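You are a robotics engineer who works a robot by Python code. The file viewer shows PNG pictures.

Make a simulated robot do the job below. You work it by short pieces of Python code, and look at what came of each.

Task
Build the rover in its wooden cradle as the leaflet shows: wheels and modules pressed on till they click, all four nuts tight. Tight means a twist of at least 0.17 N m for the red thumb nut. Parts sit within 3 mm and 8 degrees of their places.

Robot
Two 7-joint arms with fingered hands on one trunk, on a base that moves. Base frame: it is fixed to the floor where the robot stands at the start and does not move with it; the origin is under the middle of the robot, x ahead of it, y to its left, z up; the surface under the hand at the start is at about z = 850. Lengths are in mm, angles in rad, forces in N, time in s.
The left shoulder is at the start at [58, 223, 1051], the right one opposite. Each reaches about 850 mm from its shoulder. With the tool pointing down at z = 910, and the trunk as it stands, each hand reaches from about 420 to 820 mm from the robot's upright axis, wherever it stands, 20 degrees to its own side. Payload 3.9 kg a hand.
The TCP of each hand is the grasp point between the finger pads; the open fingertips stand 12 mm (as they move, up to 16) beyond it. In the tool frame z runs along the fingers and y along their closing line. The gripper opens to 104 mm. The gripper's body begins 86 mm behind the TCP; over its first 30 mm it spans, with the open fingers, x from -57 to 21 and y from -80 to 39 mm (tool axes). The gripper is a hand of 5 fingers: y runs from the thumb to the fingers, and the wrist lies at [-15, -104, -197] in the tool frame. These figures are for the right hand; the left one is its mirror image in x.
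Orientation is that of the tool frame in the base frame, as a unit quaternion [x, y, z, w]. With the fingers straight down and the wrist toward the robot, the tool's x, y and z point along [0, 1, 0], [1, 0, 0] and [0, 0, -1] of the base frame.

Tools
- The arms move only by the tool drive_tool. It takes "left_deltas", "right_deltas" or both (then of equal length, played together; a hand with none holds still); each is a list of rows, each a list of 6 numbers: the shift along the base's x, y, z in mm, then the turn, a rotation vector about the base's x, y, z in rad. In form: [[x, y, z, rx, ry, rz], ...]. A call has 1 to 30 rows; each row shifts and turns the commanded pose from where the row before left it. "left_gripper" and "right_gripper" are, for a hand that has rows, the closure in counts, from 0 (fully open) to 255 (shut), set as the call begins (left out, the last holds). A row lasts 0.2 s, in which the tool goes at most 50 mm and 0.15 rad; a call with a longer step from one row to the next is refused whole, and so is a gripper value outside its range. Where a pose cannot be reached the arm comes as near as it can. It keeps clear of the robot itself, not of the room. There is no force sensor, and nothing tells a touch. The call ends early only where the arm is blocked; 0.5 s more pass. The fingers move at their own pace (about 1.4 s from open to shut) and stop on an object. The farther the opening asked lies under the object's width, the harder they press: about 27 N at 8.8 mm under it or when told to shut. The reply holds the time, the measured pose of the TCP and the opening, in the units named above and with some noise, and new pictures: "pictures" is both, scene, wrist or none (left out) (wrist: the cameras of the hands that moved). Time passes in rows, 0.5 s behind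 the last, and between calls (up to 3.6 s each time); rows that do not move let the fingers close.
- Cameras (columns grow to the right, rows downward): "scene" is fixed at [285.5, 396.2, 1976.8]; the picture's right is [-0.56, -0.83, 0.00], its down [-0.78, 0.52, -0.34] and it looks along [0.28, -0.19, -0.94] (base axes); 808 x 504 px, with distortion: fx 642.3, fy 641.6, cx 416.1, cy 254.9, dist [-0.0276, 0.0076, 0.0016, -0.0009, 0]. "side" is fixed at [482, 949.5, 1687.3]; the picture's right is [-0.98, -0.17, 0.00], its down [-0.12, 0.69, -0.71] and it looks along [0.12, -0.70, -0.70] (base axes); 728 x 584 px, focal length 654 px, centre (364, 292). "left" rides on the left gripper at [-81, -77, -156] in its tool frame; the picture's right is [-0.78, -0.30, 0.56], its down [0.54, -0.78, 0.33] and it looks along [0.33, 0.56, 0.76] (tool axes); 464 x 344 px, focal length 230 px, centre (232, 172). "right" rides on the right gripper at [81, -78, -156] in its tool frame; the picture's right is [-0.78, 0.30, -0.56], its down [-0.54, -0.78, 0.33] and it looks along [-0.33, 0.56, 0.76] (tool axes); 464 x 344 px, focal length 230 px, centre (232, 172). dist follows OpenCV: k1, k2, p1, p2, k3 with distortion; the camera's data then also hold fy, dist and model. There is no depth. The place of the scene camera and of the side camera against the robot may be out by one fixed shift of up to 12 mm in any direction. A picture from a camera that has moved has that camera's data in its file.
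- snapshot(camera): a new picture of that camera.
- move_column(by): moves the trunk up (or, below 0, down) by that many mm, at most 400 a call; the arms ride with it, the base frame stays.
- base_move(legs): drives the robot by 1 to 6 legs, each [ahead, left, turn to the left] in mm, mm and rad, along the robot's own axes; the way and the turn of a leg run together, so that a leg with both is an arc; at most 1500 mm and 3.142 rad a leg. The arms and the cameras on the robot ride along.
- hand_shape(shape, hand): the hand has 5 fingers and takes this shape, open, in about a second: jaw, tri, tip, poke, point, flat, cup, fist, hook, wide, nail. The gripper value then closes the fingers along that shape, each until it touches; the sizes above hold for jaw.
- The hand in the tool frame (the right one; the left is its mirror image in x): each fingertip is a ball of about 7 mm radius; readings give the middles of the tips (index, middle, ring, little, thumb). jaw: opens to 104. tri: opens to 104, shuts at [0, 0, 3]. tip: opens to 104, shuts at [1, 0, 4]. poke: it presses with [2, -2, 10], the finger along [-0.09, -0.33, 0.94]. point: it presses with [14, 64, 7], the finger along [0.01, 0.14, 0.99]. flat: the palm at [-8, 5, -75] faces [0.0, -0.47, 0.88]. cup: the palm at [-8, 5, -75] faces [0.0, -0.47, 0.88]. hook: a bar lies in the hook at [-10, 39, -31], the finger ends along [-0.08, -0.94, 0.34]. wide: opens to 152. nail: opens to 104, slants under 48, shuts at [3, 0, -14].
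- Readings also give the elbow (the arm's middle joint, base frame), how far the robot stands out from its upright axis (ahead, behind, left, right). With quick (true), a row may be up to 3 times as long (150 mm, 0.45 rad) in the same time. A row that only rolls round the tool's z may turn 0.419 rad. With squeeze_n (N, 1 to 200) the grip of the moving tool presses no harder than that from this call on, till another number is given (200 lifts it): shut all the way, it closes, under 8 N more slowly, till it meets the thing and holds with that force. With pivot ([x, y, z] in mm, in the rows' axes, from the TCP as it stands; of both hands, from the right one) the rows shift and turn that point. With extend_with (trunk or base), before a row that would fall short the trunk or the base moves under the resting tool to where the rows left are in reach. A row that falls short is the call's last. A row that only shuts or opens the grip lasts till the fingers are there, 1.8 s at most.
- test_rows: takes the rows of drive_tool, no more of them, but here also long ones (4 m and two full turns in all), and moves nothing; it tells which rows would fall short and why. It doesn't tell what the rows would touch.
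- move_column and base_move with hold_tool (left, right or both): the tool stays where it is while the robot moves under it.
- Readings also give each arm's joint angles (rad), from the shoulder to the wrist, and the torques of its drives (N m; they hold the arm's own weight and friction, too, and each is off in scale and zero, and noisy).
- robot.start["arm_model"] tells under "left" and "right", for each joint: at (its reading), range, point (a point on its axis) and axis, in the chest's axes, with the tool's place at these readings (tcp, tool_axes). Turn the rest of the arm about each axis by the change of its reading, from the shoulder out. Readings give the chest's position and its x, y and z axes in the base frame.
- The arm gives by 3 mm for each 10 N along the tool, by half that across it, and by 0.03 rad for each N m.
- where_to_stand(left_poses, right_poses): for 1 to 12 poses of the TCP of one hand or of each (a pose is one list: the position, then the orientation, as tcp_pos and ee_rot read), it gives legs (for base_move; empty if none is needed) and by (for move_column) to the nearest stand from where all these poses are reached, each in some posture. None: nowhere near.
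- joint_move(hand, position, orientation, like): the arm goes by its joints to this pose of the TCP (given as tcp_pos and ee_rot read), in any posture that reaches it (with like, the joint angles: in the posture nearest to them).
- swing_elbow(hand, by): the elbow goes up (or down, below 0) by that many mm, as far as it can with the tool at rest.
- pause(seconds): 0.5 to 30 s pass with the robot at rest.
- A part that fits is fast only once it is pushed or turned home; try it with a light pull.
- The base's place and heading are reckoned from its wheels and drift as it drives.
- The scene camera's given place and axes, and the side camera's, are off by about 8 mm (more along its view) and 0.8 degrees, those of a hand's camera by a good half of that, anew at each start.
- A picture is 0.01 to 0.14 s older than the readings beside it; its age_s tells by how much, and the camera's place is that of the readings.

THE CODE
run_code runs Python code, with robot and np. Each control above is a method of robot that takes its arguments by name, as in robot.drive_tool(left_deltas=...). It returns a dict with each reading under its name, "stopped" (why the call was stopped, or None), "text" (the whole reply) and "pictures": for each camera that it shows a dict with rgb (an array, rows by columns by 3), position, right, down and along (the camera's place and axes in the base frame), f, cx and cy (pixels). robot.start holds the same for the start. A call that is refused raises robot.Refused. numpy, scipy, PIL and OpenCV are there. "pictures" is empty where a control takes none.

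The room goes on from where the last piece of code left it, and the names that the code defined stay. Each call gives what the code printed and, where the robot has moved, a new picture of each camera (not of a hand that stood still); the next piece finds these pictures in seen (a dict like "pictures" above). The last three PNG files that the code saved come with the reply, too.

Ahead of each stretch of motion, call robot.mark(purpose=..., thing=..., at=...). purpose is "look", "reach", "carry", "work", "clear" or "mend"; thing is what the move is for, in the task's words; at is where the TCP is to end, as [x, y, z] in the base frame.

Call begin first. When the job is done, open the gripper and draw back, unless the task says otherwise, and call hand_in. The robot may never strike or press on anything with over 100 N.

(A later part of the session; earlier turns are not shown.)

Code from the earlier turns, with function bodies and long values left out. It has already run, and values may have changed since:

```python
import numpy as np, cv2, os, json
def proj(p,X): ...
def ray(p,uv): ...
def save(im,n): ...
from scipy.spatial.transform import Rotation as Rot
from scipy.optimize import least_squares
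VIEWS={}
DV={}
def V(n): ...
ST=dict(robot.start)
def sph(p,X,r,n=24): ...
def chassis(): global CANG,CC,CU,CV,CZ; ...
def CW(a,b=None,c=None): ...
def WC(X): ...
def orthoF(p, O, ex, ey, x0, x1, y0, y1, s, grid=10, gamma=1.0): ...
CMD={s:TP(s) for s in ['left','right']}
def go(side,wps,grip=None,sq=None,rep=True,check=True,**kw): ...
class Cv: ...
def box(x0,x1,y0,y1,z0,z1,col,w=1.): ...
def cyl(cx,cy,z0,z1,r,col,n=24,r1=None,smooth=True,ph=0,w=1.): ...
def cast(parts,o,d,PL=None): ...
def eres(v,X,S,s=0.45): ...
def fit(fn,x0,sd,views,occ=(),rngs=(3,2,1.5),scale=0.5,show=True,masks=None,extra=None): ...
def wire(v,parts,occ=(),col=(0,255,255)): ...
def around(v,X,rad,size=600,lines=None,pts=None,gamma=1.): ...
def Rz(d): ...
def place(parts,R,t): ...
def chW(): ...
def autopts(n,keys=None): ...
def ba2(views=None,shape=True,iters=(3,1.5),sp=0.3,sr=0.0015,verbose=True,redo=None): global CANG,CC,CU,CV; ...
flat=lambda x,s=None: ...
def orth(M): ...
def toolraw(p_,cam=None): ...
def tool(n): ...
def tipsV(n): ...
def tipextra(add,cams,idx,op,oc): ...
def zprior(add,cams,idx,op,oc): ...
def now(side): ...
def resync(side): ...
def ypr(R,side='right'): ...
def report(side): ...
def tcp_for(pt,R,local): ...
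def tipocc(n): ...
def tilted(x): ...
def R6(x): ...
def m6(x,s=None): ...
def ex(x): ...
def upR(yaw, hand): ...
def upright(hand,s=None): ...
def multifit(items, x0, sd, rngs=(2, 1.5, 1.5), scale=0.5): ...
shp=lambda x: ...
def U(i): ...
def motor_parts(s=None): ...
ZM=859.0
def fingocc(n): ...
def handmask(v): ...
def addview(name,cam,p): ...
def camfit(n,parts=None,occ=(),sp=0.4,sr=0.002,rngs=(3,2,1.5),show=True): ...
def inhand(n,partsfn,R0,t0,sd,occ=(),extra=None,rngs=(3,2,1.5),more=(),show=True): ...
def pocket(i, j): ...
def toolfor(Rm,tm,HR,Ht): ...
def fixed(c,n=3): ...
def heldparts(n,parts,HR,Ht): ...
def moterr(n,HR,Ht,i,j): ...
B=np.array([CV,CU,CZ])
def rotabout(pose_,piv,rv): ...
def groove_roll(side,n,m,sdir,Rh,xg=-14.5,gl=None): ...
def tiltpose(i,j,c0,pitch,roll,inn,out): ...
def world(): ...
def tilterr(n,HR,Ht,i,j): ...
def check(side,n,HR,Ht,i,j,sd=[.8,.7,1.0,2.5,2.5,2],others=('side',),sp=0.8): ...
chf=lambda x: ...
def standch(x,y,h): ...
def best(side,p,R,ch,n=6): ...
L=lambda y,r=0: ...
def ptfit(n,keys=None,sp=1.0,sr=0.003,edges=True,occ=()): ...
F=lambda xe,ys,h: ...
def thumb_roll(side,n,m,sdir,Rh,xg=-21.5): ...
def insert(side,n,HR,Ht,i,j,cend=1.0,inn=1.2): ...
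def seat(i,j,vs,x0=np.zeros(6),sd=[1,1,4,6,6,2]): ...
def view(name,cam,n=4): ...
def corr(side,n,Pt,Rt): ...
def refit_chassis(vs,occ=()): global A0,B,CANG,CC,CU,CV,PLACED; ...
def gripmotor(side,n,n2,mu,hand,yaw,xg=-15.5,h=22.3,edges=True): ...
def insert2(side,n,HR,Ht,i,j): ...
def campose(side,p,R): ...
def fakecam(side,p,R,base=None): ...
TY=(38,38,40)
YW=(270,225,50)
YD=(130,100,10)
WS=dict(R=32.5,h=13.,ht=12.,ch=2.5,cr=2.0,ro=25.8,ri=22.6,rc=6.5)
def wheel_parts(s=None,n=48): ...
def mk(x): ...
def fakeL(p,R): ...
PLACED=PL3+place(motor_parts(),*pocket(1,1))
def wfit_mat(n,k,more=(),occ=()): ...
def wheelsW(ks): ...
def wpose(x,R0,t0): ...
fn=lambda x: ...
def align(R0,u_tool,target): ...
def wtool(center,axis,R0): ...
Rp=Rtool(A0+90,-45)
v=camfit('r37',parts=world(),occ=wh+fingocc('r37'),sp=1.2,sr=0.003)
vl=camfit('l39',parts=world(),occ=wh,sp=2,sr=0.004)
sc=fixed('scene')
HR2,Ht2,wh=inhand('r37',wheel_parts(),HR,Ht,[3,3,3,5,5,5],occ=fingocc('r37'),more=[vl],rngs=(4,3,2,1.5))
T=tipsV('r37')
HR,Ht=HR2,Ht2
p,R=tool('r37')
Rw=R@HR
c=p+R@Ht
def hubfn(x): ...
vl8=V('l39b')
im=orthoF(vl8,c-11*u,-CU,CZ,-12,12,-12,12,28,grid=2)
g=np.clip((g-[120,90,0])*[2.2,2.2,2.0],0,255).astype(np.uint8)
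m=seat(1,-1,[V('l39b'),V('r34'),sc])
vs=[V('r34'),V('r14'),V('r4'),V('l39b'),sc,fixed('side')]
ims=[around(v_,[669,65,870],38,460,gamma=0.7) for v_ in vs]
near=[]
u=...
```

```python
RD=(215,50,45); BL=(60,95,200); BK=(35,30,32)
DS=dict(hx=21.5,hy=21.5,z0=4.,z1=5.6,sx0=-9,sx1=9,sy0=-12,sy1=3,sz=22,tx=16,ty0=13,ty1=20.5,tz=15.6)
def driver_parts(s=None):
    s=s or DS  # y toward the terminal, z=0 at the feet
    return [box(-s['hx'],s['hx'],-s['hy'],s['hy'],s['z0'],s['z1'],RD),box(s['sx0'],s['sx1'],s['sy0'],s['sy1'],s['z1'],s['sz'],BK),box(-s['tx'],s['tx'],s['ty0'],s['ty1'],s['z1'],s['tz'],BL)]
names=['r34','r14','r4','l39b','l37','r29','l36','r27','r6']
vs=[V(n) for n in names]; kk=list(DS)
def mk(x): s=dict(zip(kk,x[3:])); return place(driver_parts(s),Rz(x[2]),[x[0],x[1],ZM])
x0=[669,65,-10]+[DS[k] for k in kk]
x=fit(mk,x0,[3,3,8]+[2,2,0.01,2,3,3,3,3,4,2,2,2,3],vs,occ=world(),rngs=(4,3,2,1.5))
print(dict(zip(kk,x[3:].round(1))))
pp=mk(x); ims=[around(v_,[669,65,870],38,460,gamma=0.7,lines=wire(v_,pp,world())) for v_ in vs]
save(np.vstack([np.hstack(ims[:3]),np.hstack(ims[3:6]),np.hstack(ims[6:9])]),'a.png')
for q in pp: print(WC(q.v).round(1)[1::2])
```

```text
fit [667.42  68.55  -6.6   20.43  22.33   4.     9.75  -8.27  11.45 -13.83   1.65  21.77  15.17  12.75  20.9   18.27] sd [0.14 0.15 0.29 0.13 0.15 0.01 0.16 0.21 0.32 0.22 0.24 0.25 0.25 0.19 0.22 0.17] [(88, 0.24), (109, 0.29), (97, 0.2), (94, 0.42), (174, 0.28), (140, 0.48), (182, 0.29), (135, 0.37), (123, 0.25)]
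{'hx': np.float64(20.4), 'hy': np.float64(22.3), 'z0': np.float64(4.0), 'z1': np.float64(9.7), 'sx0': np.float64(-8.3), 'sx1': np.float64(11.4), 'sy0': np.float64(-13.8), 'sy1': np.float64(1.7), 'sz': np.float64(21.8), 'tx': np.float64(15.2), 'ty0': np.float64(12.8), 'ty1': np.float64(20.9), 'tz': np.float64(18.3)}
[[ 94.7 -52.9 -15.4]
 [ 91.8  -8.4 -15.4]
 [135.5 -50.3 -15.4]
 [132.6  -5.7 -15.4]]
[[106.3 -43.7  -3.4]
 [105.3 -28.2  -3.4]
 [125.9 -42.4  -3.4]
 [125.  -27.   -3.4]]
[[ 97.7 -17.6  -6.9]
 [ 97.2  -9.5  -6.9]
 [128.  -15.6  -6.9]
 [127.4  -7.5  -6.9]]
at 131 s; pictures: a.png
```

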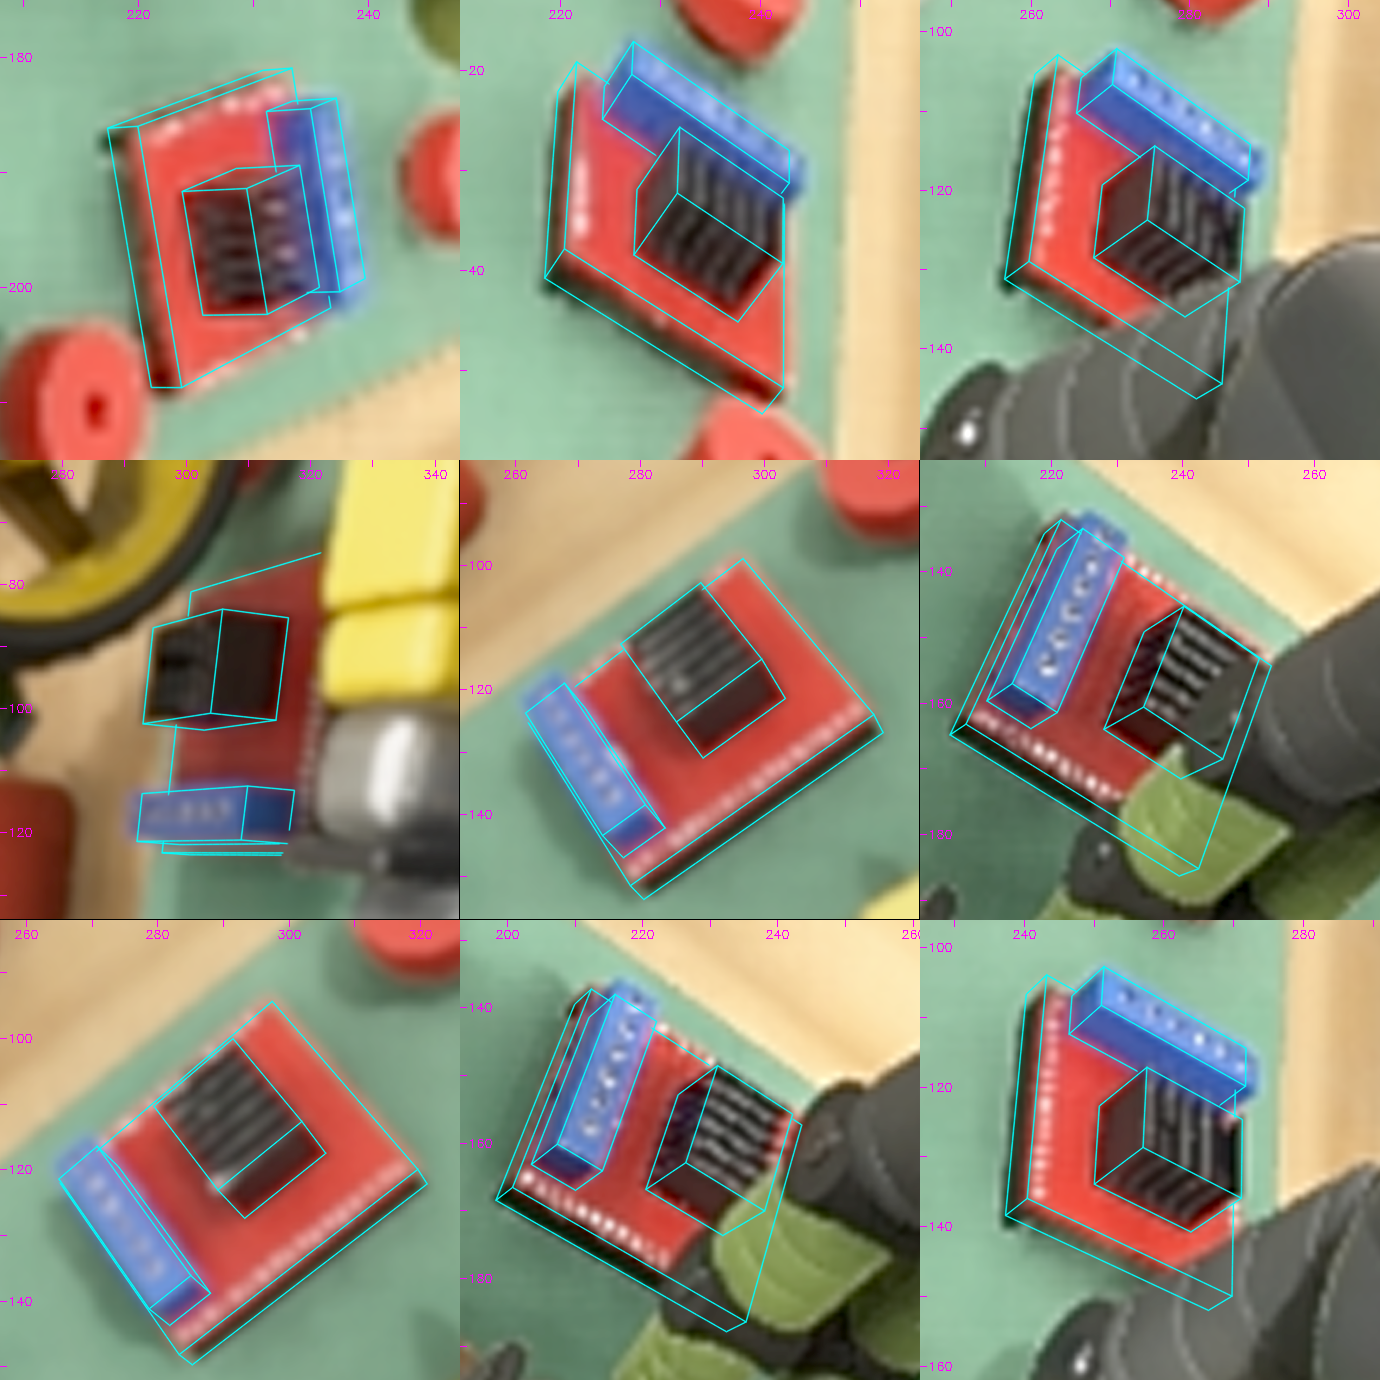

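```python
DS.update(dict(zip(kk,x[3:]))); DRV=(x[0],x[1],x[2]); DRVP=pp
WS['zh']=-10.
def wheel_full(n=48): return wheel_parts(n=n)
def wcmd(n,center,axis,R0=None):
    Pt,Rt=wtool(center,axis,tool(n)[1] if R0 is None else R0); return corr('right',n,Pt,Rt)
wps=[(*wcmd('r37',CW(81.8,-61.7,38),CV),1.5),(*wcmd('r37',CW(81.2,-61.7,24),CV),2),(*wcmd('r37',CW(79.3,-61.7,16),CV),1.5),(*wcmd('r37',CW(78.8,-61.7,11.2),CV),1.5)]
go('right',wps,ease=False)
def wmeas(nr,nl=None,extra=(),sd=[2,2,2,3,3,3],more=()):
    global HR,Ht
    wh=heldparts(nr,wheel_parts(),HR,Ht)
    v=camfit(nr,parts=world(),occ=wh+fingocc(nr),sp=1.2,sr=0.003); vs=list(more)
    if nl: vs.append(camfit(nl,parts=world(),occ=wh,sp=1.5,sr=0.004))
    HR,Ht,wh=inhand(nr,wheel_parts(),HR,Ht,sd,occ=fingocc(nr)+world(),more=vs,rngs=(3,2,1.5))
    p,R=tool(nr); c=p+R@Ht; u=R@HR[:,2]; print('Ht',Ht,'u',HR[:,2],'centre',WC(c),'hub',WC(c+WS['zh']*u),'axis deg',np.degrees((B@u)[1:]))
    return c,u,wh
v=view('r38','right'); vl=view('l40','left',n=6); DV['l40']=DV['l39'].copy()
c,u,wh=wmeas('r38','l40'); v=V('r38'); vl=V('l40')
hub=place([cyl(0,0,-10,0,7.4,YW,32),cyl(0,0,-10.03,0,2.7,YD,24)],tool('r38')[1]@HR,c)
save(np.hstack([around(v,c,55,700,lines=wire(v,wh+world()),gamma=.6),around(vl,c,45,700,lines=wire(vl,hub+PLACED,chW()),gamma=.7)]),'a.png')
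```

```text
right t=133.1 at [632.17  41.88 898.91] err [0.58 0.67 1.7 ] rot err [ 0.7  -0.11  0.05] read-cam [-1.27 -0.88  0.19] w 51.9 stop None
camfit r38 1065 med 0.37 tool shift [-0.63  0.1  -0.49]
camfit l40 1249 med 0.43 tool shift [-1.89 -0.88  1.62]
fit [-0.16  0.64  0.76  2.71 -0.37  1.12] sd [0.19 0.14 0.17 1.   0.45 1.31] [(91, 0.51), (165, 0.34)]
Ht [ 1.95 -0.26  4.9 ] u [-0.68  0.02 -0.73] centre [ 78.17 -62.13  12.33] hub [ 68.17 -62.38  12.3 ] axis deg [1.44 0.19]
at 133 s; pictures: scene, right, side, a.png
```

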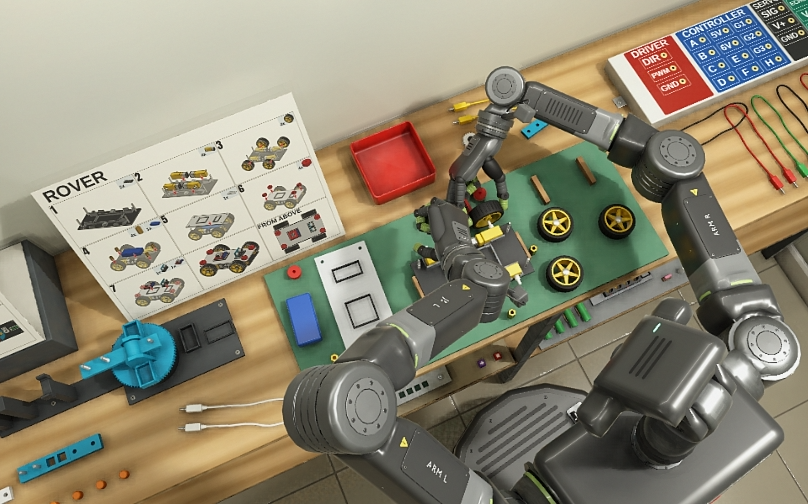

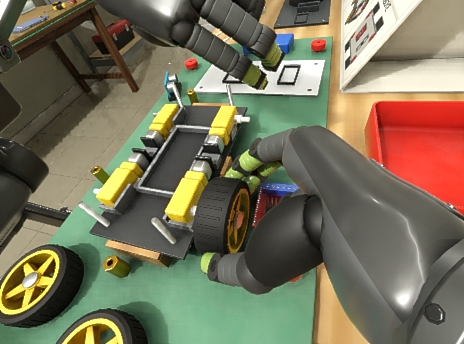

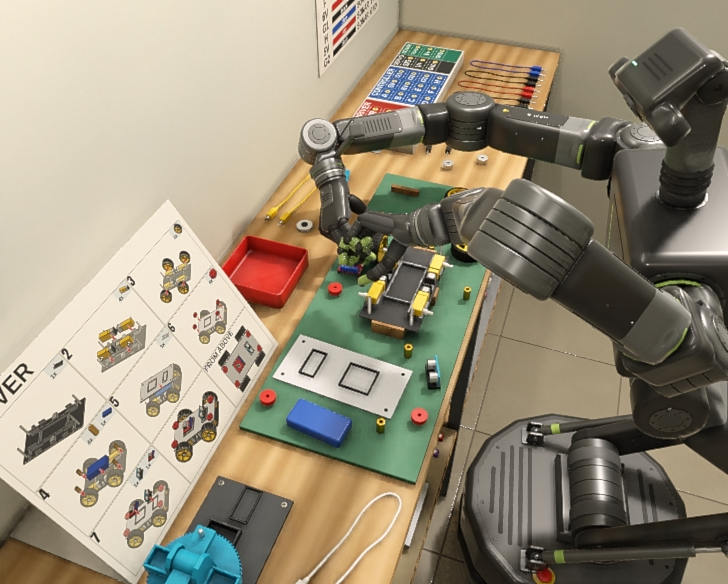

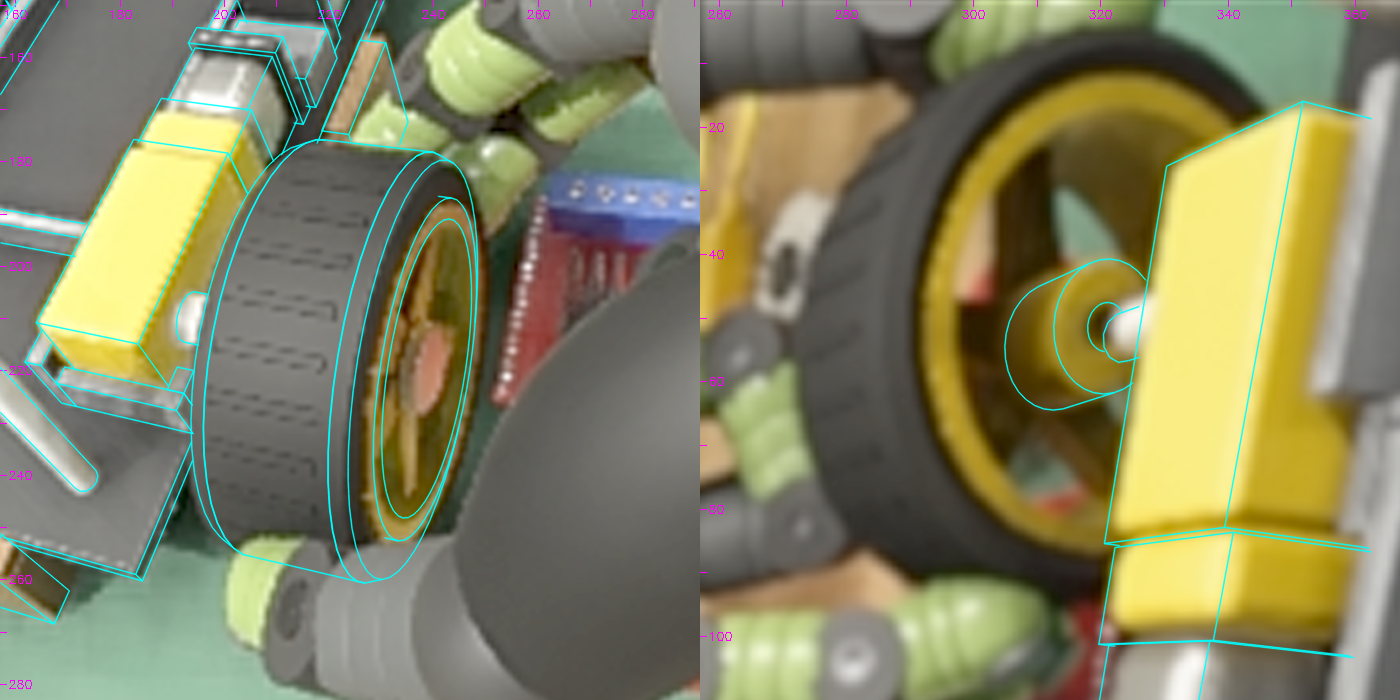

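```python
YO=(170,130,20)
def wheel_parts(s=None,n=48):
    s=s or WS; ht=s['ht']; h=s['h']
    return [cyl(0,0,-ht+s['ch'],ht-s['ch'],s['R'],TY,n),cyl(0,0,ht-s['ch'],ht,s['R'],TY,n,r1=s['R']-s['cr']),cyl(0,0,-ht,-ht+s['ch'],s['R']-s['cr'],TY,n,r1=s['R']),
            cyl(0,0,-h,h,s['ro'],YW,n),cyl(0,0,-h-.03,h+.03,s['ri'],YD,n,w=0.6)]
def hub_parts(s=None):
    s=s or WS; return [cyl(0,0,s['zh'],s['zh']+.05,s['rh'],YW,32,w=3)]
def cap_parts(s=None):
    s=s or WS; return [cyl(0,0,s['zc']-.05,s['zc'],s['rc'],(230,200,260),32,w=1.5)]
WS.update(rh=7.4,zc=11.,rc=6.5)
kk=['h','ht','ro','ri','zh','rh','zc','rc']
def mkfn(n,what,j):
    p,R=tool(n)
    def fn(x):
        s=dict(WS); s.update(zip(kk,x[6:6+len(kk)])); D=Rot.from_rotvec(np.radians(x[3:6])).as_matrix()
        off=x[6+len(kk)+3*j:9+len(kk)+3*j]
        return place(what(s),R@D@HR,p+off+R@(Ht+x[:3]))
    return fn
items=[]
for j,(nr,nl) in enumerate([('r37','l39b'),('r38','l40')]):
    items+=[(mkfn(nr,wheel_parts,2),V(nr),fingocc(nr)),(mkfn(nr,cap_parts,2),V(nr),[]),(mkfn(nr,wheel_parts,j),V(nl),fingocc(nr)+world()),(mkfn(nr,hub_parts,j),V(nl),world())]
x0=np.r_[np.zeros(6),[WS[k] for k in kk],np.zeros(9)]
x,s_=multifit(items,x0,np.r_[2,2,2,3,3,3,[0.4,0.5,0.2,0.2,1.5,0.5,1.5,0.5],[0.7]*6,[0]*3],rngs=(3,2,1.5))
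print(x,'\n',s_)
ims=[]
for j,(nr,nl) in enumerate([('r37','l39b'),('r38','l40')]):
    p,R=tool(nr); c=p+R@Ht
    ims.append(np.hstack([around(V(nr),c,45,600,lines=wire(V(nr),items[4*j][0](x))+wire(V(nr),items[4*j+1][0](x)),gamma=.6),around(V(nl),c,45,600,lines=wire(V(nl),items[4*j+2][0](x),world())+wire(V(nl),items[4*j+3][0](x),world()),gamma=.6)]))
    print('hub by left',WC(items[4*j+3][0](x)[0].v.mean(0)),'by right',WC(mkfn(nr,hub_parts,2)(x)[0].v.mean(0)))
save(np.vstack(ims),'a.png')
```

```text
[  0.11  -0.83  -0.52   5.56   0.2    6.6   12.9   11.25  25.91  22.54 -10.87   6.96   9.01   6.58   2.01  -0.4   -0.81   0.39   0.61  -0.74   0.     0.
   0.  ] 
 [0.23 0.28 0.39 0.85 0.33 1.03 0.14 0.11 0.09 0.12 0.54 0.16 0.32 0.44 0.46 0.36 0.43 0.47 0.39 0.45 0.   0.   0.  ]
hub by left [ 74.05 -60.3   47.76] by right [ 72.   -60.27  48.57]
hub by left [ 67.91 -62.48  12.05] by right [ 67.63 -63.15  12.79]
at 133 s; pictures: a.png
```

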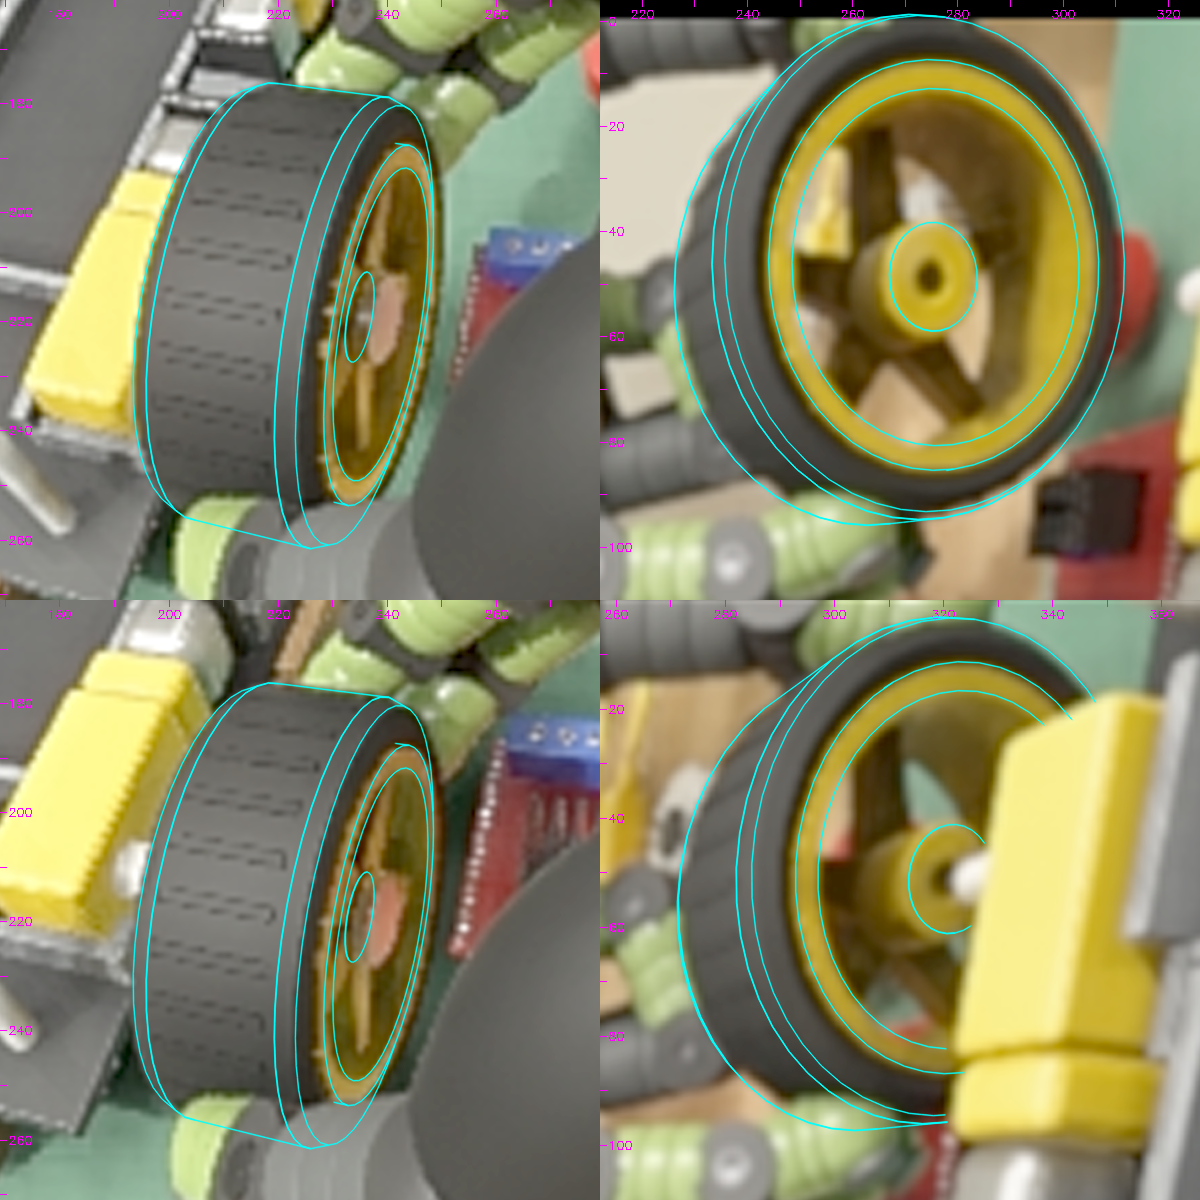

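```python
def prof(v,uv,nr,chan,rg):
    off=np.arange(-rg-0.5,rg+0.51,0.125); tg=np.c_[-nr[:,1],nr[:,0]]
    Q=uv[:,None,None,:]+off[None,:,None,None]*nr[:,None,None,:]+np.array([-0.7,0,0.7])[None,None,:,None]*tg[:,None,None,:]
    pr=cv2.remap(chan,Q[...,0].reshape(len(uv),-1).astype(np.float32),Q[...,1].reshape(len(uv),-1).astype(np.float32),cv2.INTER_CUBIC).reshape(len(uv),len(off),3).mean(2)
    return off[4:-4],pr[:,8:]-pr[:,:-8]
def wheel_parts(s=None,n=48):
    s=s or WS; ht=s['ht']; h=s['h']
    return [cyl(0,0,-ht+s['ch'],ht-s['ch'],s['R'],TY,n),cyl(0,0,ht-s['ch'],ht,s['R'],TY,n,r1=s['R']-s['cr']),cyl(0,0,-ht,-ht+s['ch'],s['R']-s['cr'],TY,n,r1=s['R']),
            cyl(0,0,ht+.01,h,s['ro'],YW,n),cyl(0,0,-h,-ht-.01,s['ro'],YW,n)]
def hullpts(v,c,u,circles,n=120):
    """silhouette points of a set of coaxial circles (r,z): returns (circle idx, angle)"""
    e1=np.cross(u,[0.3,0.5,0.81]); e1/=np.linalg.norm(e1); e2=np.cross(u,e1); t=np.arange(n)*2*np.pi/n
    D=np.outer(np.cos(t),e1)+np.outer(np.sin(t),e2); X=np.vstack([c+z*u+r*D for r,z in circles]); uv=proj(v,X)
    h=cv2.convexHull(uv.astype(np.float32),returnPoints=False).ravel(); out=[]
    for a,b in zip(h,np.roll(h,-1)):
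        Ln=np.linalg.norm(uv[a]-uv[b]); m=max(1,int(Ln/1.5)); tg=(uv[b]-uv[a])/max(Ln,1e-9); nr=np.array([tg[1],-tg[0]])
        if nr@(uv[a]-uv.mean(0))<0: nr=-nr
        for s_ in (np.arange(m)+.5)/m: out.append((a//n,*D[a%n],b//n,*D[b%n],s_,*nr,min(1,Ln/1.5)))
    return np.array(out)
def circ_tyre(s): return [(s['R']-s['cr'],-s['ht']),(s['R'],-s['ht']+s['ch']),(s['R'],s['ht']-s['ch']),(s['R']-s['cr'],s['ht'])]
def hpos(Hs,c,u,circles):
    C=np.array(circles); out=0
    for k,w in((0,1-Hs[:,8]),(4,Hs[:,8])):
        D=Hs[:,k+1:k+4]; D=D-np.outer(D@u,u); D/=np.linalg.norm(D,axis=1)[:,None]; i=Hs[:,k].astype(int)
        out=out+w[:,None]*(c+C[i,1:2]*u+C[i,0:1]*D)
    return out
def wobs(v,c,u,s,occ,rg,hub=True):
    im=v['rgb'].astype(np.float32); yel=(im[...,0]+im[...,1])/2-im[...,2]; yel=im[...,0]-im[...,2]; lum=im.mean(2); sg=np.sign((v['position']-c)@u); out=[]
    sets=[('tyre',circ_tyre,lum,1,12),('rim',lambda s:[(s['ro'],sg*s['ht']),(s['ro'],sg*s['h'])],yel,-1,12)]
    cosv=abs((v['position']-c)@u)/np.linalg.norm(v['position']-c)
    if hub and sg<0 and cosv>0.55: sets.append(('hub',lambda s:[(s['rh'],s['zh']),(s['rh'],s['zh']+.01)],im[...,0],-1,14))
    for name,cf,chan,pol,mc in sets:
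        Hs=hullpts(v,c,u,cf(s),120 if name!='hub' else 48); X=hpos(Hs,c,u,cf(s)); uv=proj(v,X); nr=Hs[:,9:11]; Hh,Ww=lum.shape
        good=(uv[:,0]>4)&(uv[:,0]<Ww-5)&(uv[:,1]>4)&(uv[:,1]<Hh-5); o=v['position']; d=np.linalg.norm(X-o,axis=1)
        if occ:
            for k in(-1.5,0,2): good&=cast(occ,o,ray(v,uv+k*nr),[p.planes() for p in occ])[0]>d-1
        if v.get('cam') in('left','right') or Ww==464: good&=handmask(v)[np.clip(uv[:,1].round().astype(int),0,Hh-1),np.clip(uv[:,0].round().astype(int),0,Ww-1)]==0
        of,g=prof(v,uv,nr,chan,rg); g=g*pol; pk=np.zeros_like(g,bool); pk[:,1:-1]=(g[:,1:-1]>=g[:,:-2])&(g[:,1:-1]>g[:,2:])
        sv=np.where(pk,g*np.exp(-0.5*(of/(rg*0.8))**2),-1); j=sv.argmax(1); gi=g[np.arange(len(g)),j]; good&=(sv.max(1)>0)&(gi>mc)
        out.append(dict(name=name,cf=cf,H=Hs[good],uv=(uv+of[j][:,None]*nr)[good],n=nr[good],w=np.sqrt(Hs[good,11]*np.clip(gi[good]/40,0.2,1)*{'tyre':.6,'rim':1,'hub':1.5}[name])))
    return out
def wfit(c0,u0,views,occs,sp=2.,sa=3.,rngs=(3,2,1.5),skeys=(),ssd=(),show=True,extra=None):
    e1=np.cross(u0,[0,0,1.]) if abs(u0[2])<0.9 else np.cross(u0,[0,1.,0]); e1/=np.linalg.norm(e1); e2=np.cross(u0,e1)
    sd=np.r_[np.ones(3)*sp,np.radians([sa,sa]),ssd]; y=np.zeros(len(sd))
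    def un(y):
        x=y*sd; u=u0+x[3]*e1+x[4]*e2; s=dict(WS); s.update({k:WS[k]+d for k,d in zip(skeys,x[5:])}); return c0+x[:3],u/np.linalg.norm(u),s
    for rg in rngs:
        c,u,s=un(y); OB=[(v,o) for v,oc in zip(views,occs) for o in wobs(v,c,u,s,oc,rg) if len(o['uv'])]
        def f(y):
            c,u,s=un(y); return np.concatenate([0.5*eres(v,hpos(o['H'],c,u,o['cf'](s)),o) for v,o in OB]+[y]+([extra(c,u)] if extra else []))
        so=least_squares(f,y,method='lm'); y=so.x
    c,u,s=un(y); cov=np.linalg.inv(so.jac.T@so.jac)*np.outer(sd,sd)
    if show: print('wfit centre',WC(c),'axis',np.degrees(B@u)[1:],'sd',np.sqrt(np.diag(B@cov[:3,:3]@B.T)),np.degrees(np.sqrt(np.diag(cov)[3:5])),[(o['name'],len(o['uv']),round(float(np.median(((proj(v,hpos(o['H'],c,u,o['cf'](s)))-o['uv'])*o['n']).sum(1))),2)) for v,o in OB],{k:round(s[k],2) for k in skeys})
    return c,u,s
def wlines(v,c,u,s=None):
    s=s or WS; sg=np.sign((v['position']-c)@u); out=[]
    for cf in (circ_tyre(s),[(s['ro'],sg*s['ht']),(s['ro'],sg*s['h'])],[(s['rh'],s['zh']),(s['rh'],s['zh']+.01)] if sg<0 else [(s['rc'],s['zc']),(s['rc'],s['zc']+.01)]):
        uv=proj(v,hpos(hullpts(v,c,u,cf),c,u,cf)); out.append(np.vstack([uv,uv[:1]]))
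    return out
WS.update(zh=-10.3,rh=7.4,zc=11.3)
ims=[]
for nr,nl in [('r37','l39b'),('r38','l40')]:
    p,R=tool(nr); c0=p+R@Ht; u0=R@HR[:,2]; fo=fingocc(nr)
    wfit(c0,u0,[V(nr)],[fo]); wfit(c0,u0,[V(nl)],[fo+world()])
    c,u,s=wfit(c0,u0,[V(nr),V(nl)],[fo,fo+world()],skeys=['R','h','ht','ro','zh','rh'],ssd=[.3,.4,.5,.3,1.5,.4]); print('in hand',R.T@(c-p),R.T@u)
    ims.append(np.hstack([around(V(n),c,45,600,lines=wlines(V(n),c,u,s),gamma=.6) for n in(nr,nl)]))
save(np.vstack(ims),'a.png')
```

```text
wfit centre [ 84.36 -61.07  50.52] axis [0.47 2.35] sd [0.41 0.69 0.86] [0.56 0.67] [('tyre', 53, -0.26), ('rim', 44, 0.15)] {}
wfit centre [ 86.3  -60.63  47.51] axis [0.76 1.77] sd [0.47 0.19 0.25] [0.55 0.48] [('tyre', 96, 0.37), ('rim', 122, -0.01), ('hub', 38, -0.58)] {}
wfit centre [ 83.59 -59.93  48.93] axis [0.04 2.71] sd [0.17 0.11 0.12] [0.31 0.36] [('tyre', 55, -0.24), ('rim', 45, -0.03), ('tyre', 96, 0.27), ('rim', 122, -0.02), ('hub', 38, 0.02)] {'R': np.float64(31.82), 'h': np.float64(12.72), 'ht': np.float64(11.87), 'ro': np.float64(25.6), 'zh': np.float64(-10.13), 'rh': np.float64(7.69)}
in hand [ 1.57 -0.83  3.83] [-0.67  0.01 -0.74]
wfit centre [ 79.65 -63.44  14.18] axis [0.43 0.48] sd [0.5  0.89 1.07] [0.61 0.78] [('tyre', 32, -0.4), ('rim', 45, 0.13)] {}
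wfit centre [ 81.41 -63.26  10.53] axis [0.84 0.  ] sd [0.88 0.4  0.48] [0.72 0.64] [('tyre', 66, 0.15), ('rim', 74, 0.01), ('hub', 33, -0.63)] {}
wfit centre [ 78.78 -62.46  12.48] axis [0.3 0.7] sd [0.26 0.15 0.19] [0.42 0.52] [('tyre', 29, -0.45), ('rim', 46, 0.0), ('tyre', 67, 0.37), ('rim', 74, 0.06), ('hub', 33, -0.0)] {'R': np.float64(31.94), 'h': np.float64(12.8), 'ht': np.float64(11.71), 'ro': np.float64(25.58), 'zh': np.float64(-9.81), 'rh': np.float64(7.74)}
in hand [ 1.64 -0.58  4.35] [-0.68  0.   -0.74]
at 133 s; pictures: a.png
```

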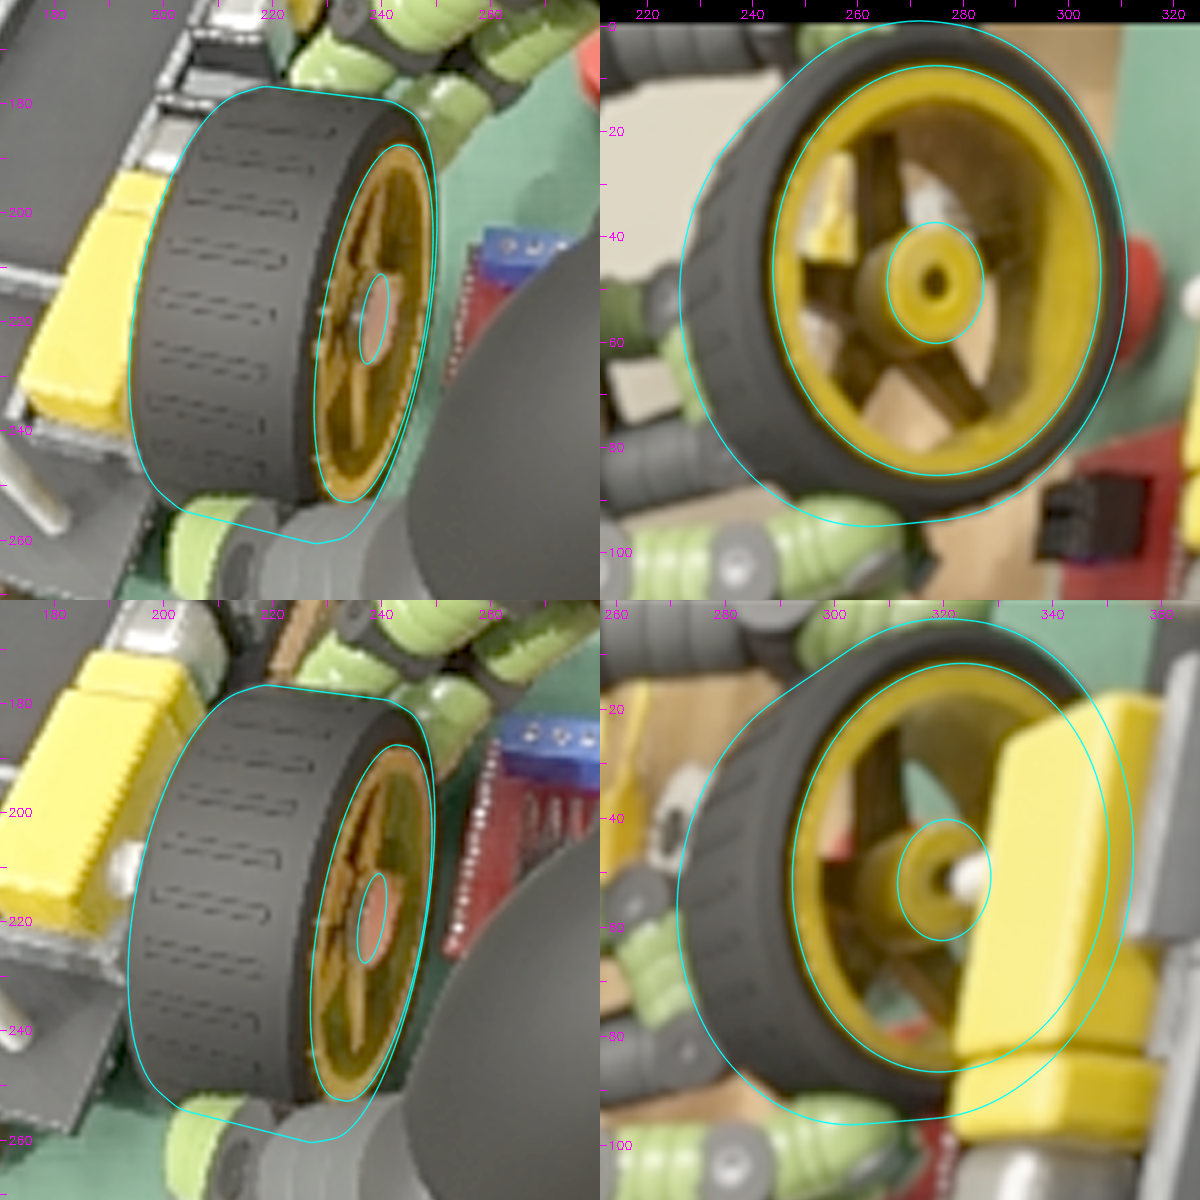

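```python
WS.update(R=32.1,h=12.8,ht=11.7,ro=25.65,zh=-10.,rh=7.7,zc=12.)
def setheld(n,c,u):
    global HR,Ht
    p,R=tool(n); Ht=R.T@(c-p); HR=align(np.eye(3),np.array([0,0,1.]),R.T@u)
def wmeas(nr,nl=None,more=(),**kw):
    wh=heldparts(nr,wheel_parts(n=24),HR,Ht); fo=fingocc(nr)
    vs=[camfit(nr,parts=world(),occ=wh+fo,sp=1.2,sr=0.003)]
    if nl: vs.append(camfit(nl,parts=world(),occ=wh,sp=1.5,sr=0.004))
    vs+=list(more); p,R=tool(nr); fo=fingocc(nr)
    c,u,s=wfit(p+R@Ht,R@HR[:,2],vs,[fo+world()]*len(vs),**kw); print('in hand',R.T@(c-p),R.T@u,'was',Ht,HR[:,2]); setheld(nr,c,u)
    return c,u,vs
setheld('r38',c,u)
robot.mark(purpose='work',thing='wheel',at=wtool(CW(66,-61.7,11),CV,Rp)[0].round().tolist())
wps=[(*wcmd('r38',CW(78.3,-61.7,10.9),CV),1),(*wcmd('r38',CW(72.5,-61.7,10.9),CV),3)]
go('right',wps,ease=False)
view('r39','right'); view('l41','left',n=6); DV['l41']=DV['l40'].copy(); DV['r39']=DV['r38'].copy()
c,u,vs=wmeas('r39','l41')
save(np.hstack([around(v,c,55,700,lines=wlines(v,c,u)+wire(v,PLACED,chW()),gamma=.6) for v in vs]),'a.png')
print(ST['right_joint torques'])
```

```text
right t=134.2 at [627.33  43.07 896.63] err [1.76 0.02 1.05] rot err [ 0.34 -0.04 -0.14] read-cam [-0.93 -0.27  0.17] w 51.4 stop None
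camfit r39 1042 med 0.38 tool shift [-1.3   0.41  0.21]
camfit l41 1246 med 0.42 tool shift [-1.92 -0.86  1.63]
wfit centre [ 73.52 -61.93  10.95] axis [0.12 0.31] sd [0.23 0.14 0.12] [0.35 0.46] [('tyre', 37, -0.34), ('rim', 44, 0.02), ('tyre', 56, 0.59), ('rim', 69, 0.11), ('hub', 22, -0.14)] {}
in hand [ 1.34 -0.57  4.01] [-0.67  0.01 -0.74] was [ 1.64 -0.58  4.35] [-0.68  0.   -0.74]
[18.71, 0.36, 6.22, 1.08, 0.96, -0.04, -0.05]
at 134 s; pictures: scene, right, side, a.png
```

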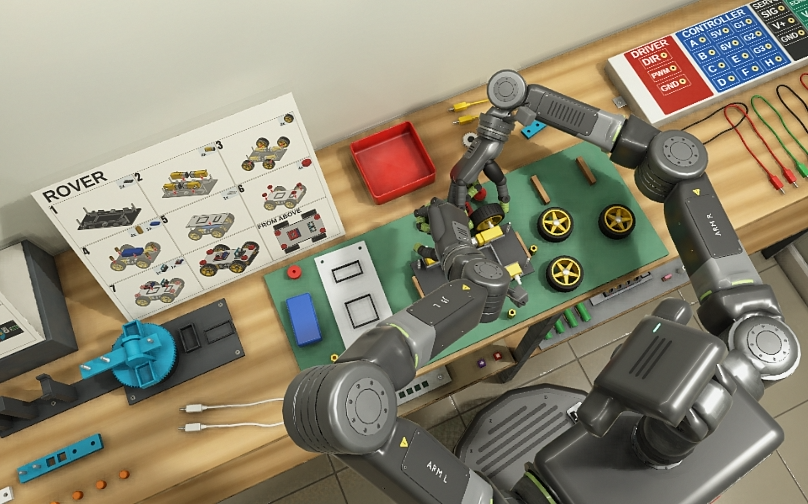

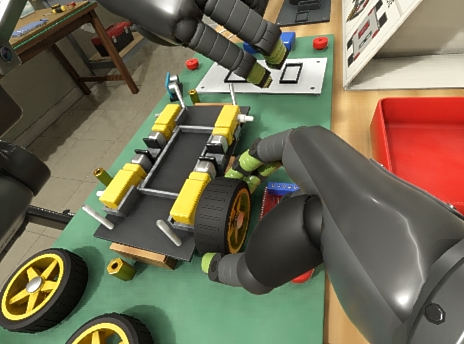

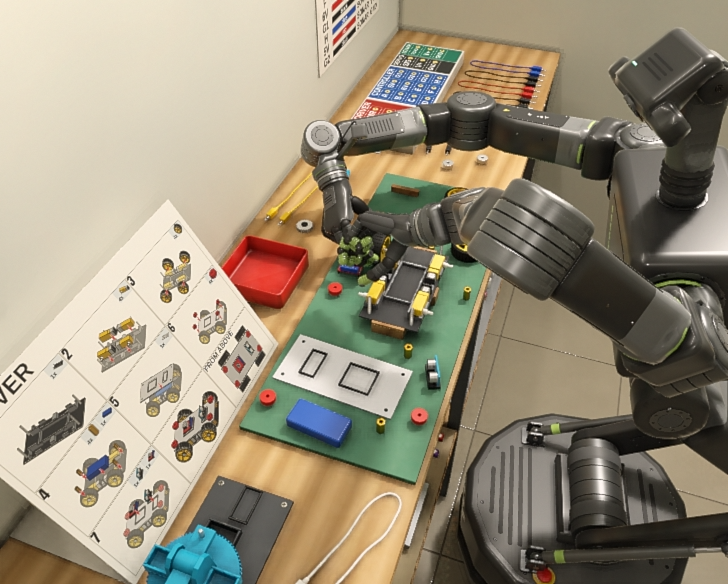

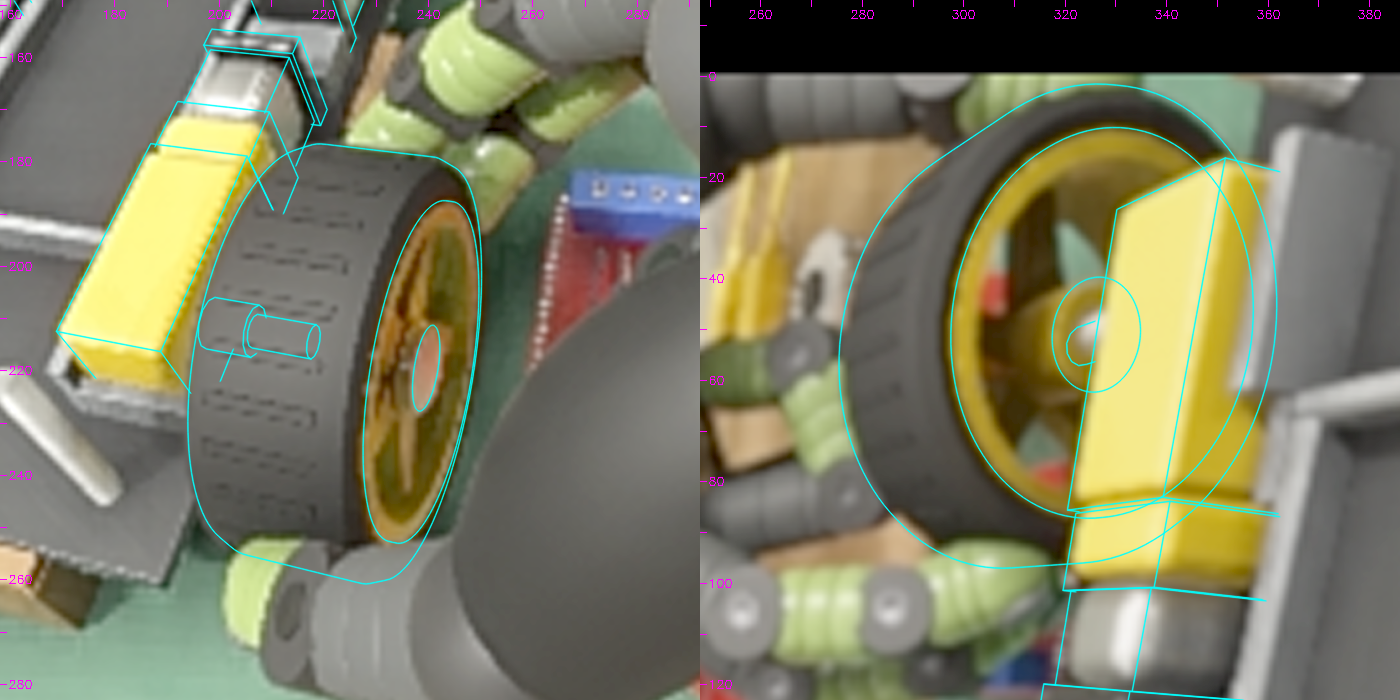

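```python
pc,Rc=CMD['right']
go('right',[(pc-7.5*CV,Rc,4)],ease=False)
def chk(nr,nl,pr,pl):
    view(nr,'right'); DV[nr]=DV[pr].copy()
    if nl: view(nl,'left',n=6); DV[nl]=DV[pl].copy()
    c,u,vs=wmeas(nr,nl); print('tool-cmd',B@(tool(nr)[0]-CMD['right'][0]),'torq',ST['right_joint torques'],'tips',np.array(ST['right_fingertips'])[[0,1,4]].ravel())
    save(np.hstack([around(v,c,55,700,lines=wlines(v,c,u)+wire(v,PLACED,chW()+heldparts(nr,wheel_parts(n=24),HR,Ht)),gamma=.6) for v in vs]),'a.png'); return c,u,vs
for n in('r38','r39'): print(B@(tool(n)[0]-VIEWS[n]['cmd'][0]),VIEWS[n]['st']['right_joint torques'],np.array(VIEWS[n]['st']['right_fingertips'])[[0,1,4]].ravel())
c,u,vs=chk('r40','l42','r39','l41')
```

```text
right t=135.2 at [620.98  44.7  897.82] err [2.79 0.31 2.24] rot err [ 0.42  0.03 -0.23] read-cam [-0.68 -0.6  -1.32] w 51.4 stop None
[-0.19  0.75  1.21] [19.73, -0.09, 5.98, 1.21, 1.05, 0.02, -0.04] [  7.6  34.7   4.1  -9.5  35.1   3.8   0.3 -37.6   2.7]
[0.38 0.5  1.26] [18.71, 0.36, 6.22, 1.08, 0.96, -0.04, -0.05] [  7.6  34.7   4.1  -9.5  35.1   3.8   0.6 -37.5   2.7]
camfit r40 1003 med 0.38 tool shift [-1.34 -0.01 -0.81]
camfit l42 1248 med 0.41 tool shift [-2.02 -0.82  1.6 ]
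wfit centre [ 67.2  -61.92  10.91] axis [ 0.11 -0.08] sd [0.24 0.15 0.12] [0.35 0.49] [('tyre', 45, -0.36), ('rim', 43, 0.02), ('tyre', 41, 0.5), ('rim', 65, 0.01), ('hub', 4, -0.75)] {}
in hand [ 1.05 -0.61  4.01] [-0.68  0.01 -0.74] was [ 1.34 -0.57  4.01] [-0.67  0.01 -0.74]
tool-cmd [1.37 0.55 1.43] torq [19.2, -0.58, 6.22, 1.32, 1.1, -0.3, 0.0] tips [  7.6  34.7   4.1  -9.5  35.1   3.8   0.6 -37.5   2.7]
at 135 s; pictures: scene, right, side, a.png
```

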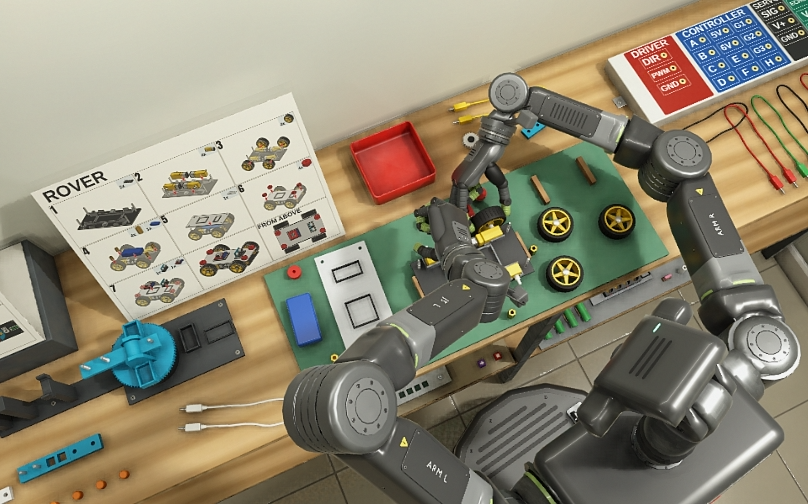

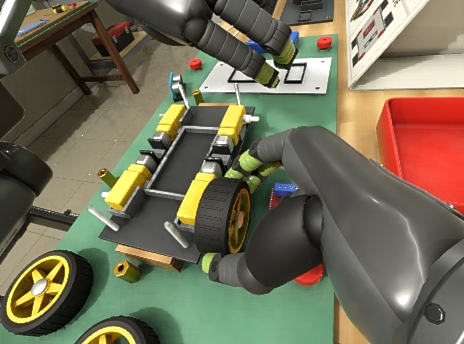

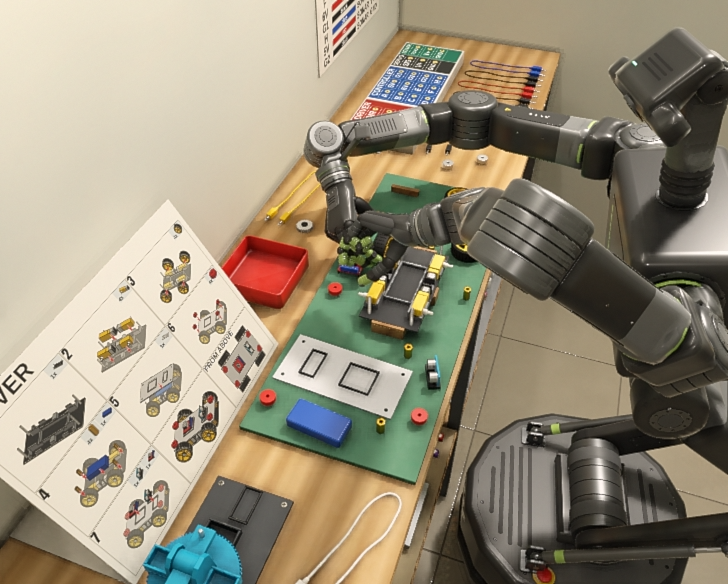

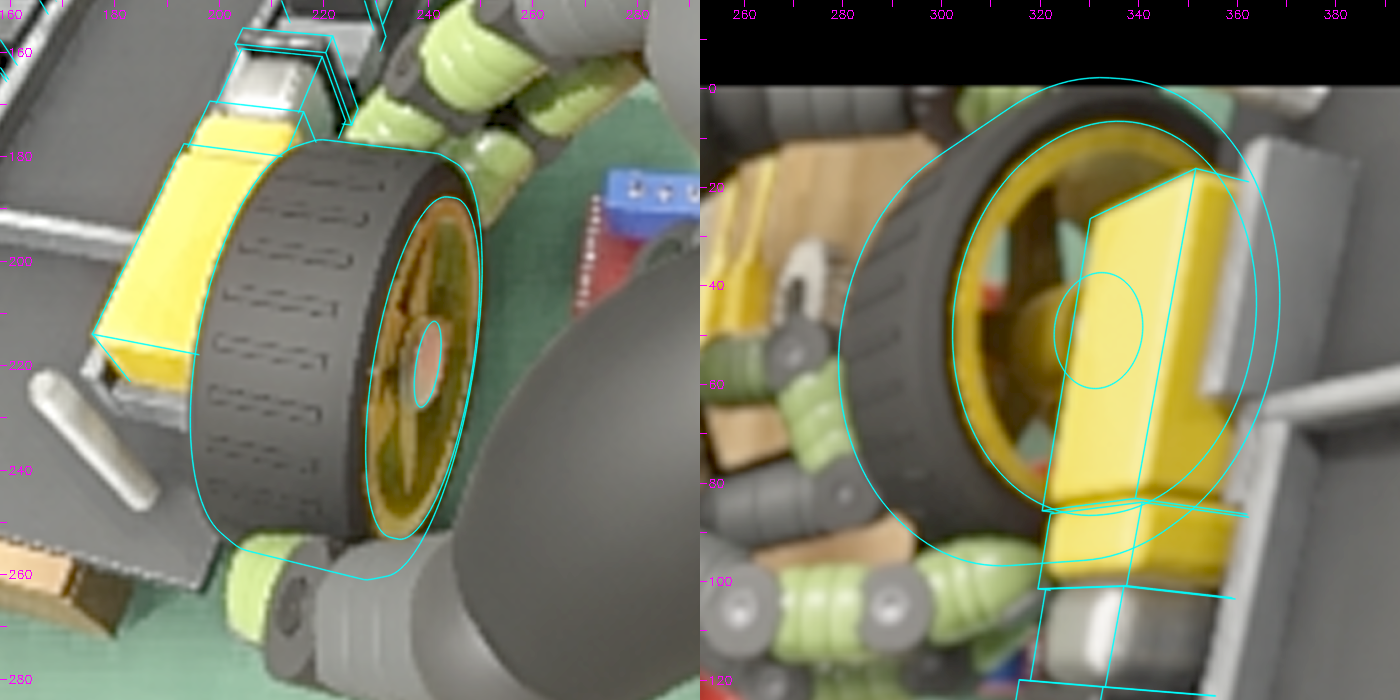

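```python
pc,Rc=CMD['right']
go('right',[(pc-4*CV,Rc,3)],ease=False)
c,u,vs=chk('r41','l43','r40','l42')
```

```text
right t=136.2 at [617.03  44.99 897.28] err [ 2.78 -0.11  1.7 ] rot err [ 0.41 -0.01 -0.52] read-cam [ 0.77 -2.59  1.02] w 51.7 stop None
camfit r41 992 med 0.38 tool shift [0.48 0.18 0.15]
camfit l43 1244 med 0.48 tool shift [-1.92  1.17  1.74]
wfit centre [ 66.07 -62.25  11.52] axis [0.03 0.11] sd [0.23 0.14 0.12] [0.33 0.47] [('tyre', 49, -0.23), ('rim', 41, 0.09), ('tyre', 40, 0.21), ('rim', 65, 0.04), ('hub', 3, -0.27)] {}
in hand [ 0.48 -1.05  3.11] [-0.67  0.01 -0.74] was [ 1.05 -0.61  4.01] [-0.68  0.01 -0.74]
tool-cmd [3.2  0.65 1.85] torq [17.88, -0.75, 5.7, 3.05, 1.33, -1.27, 0.01] tips [  7.6  34.7   4.1  -9.5  35.1   3.8  -1.5 -37.    3.3]
at 136 s; pictures: scene, side, a.png
```

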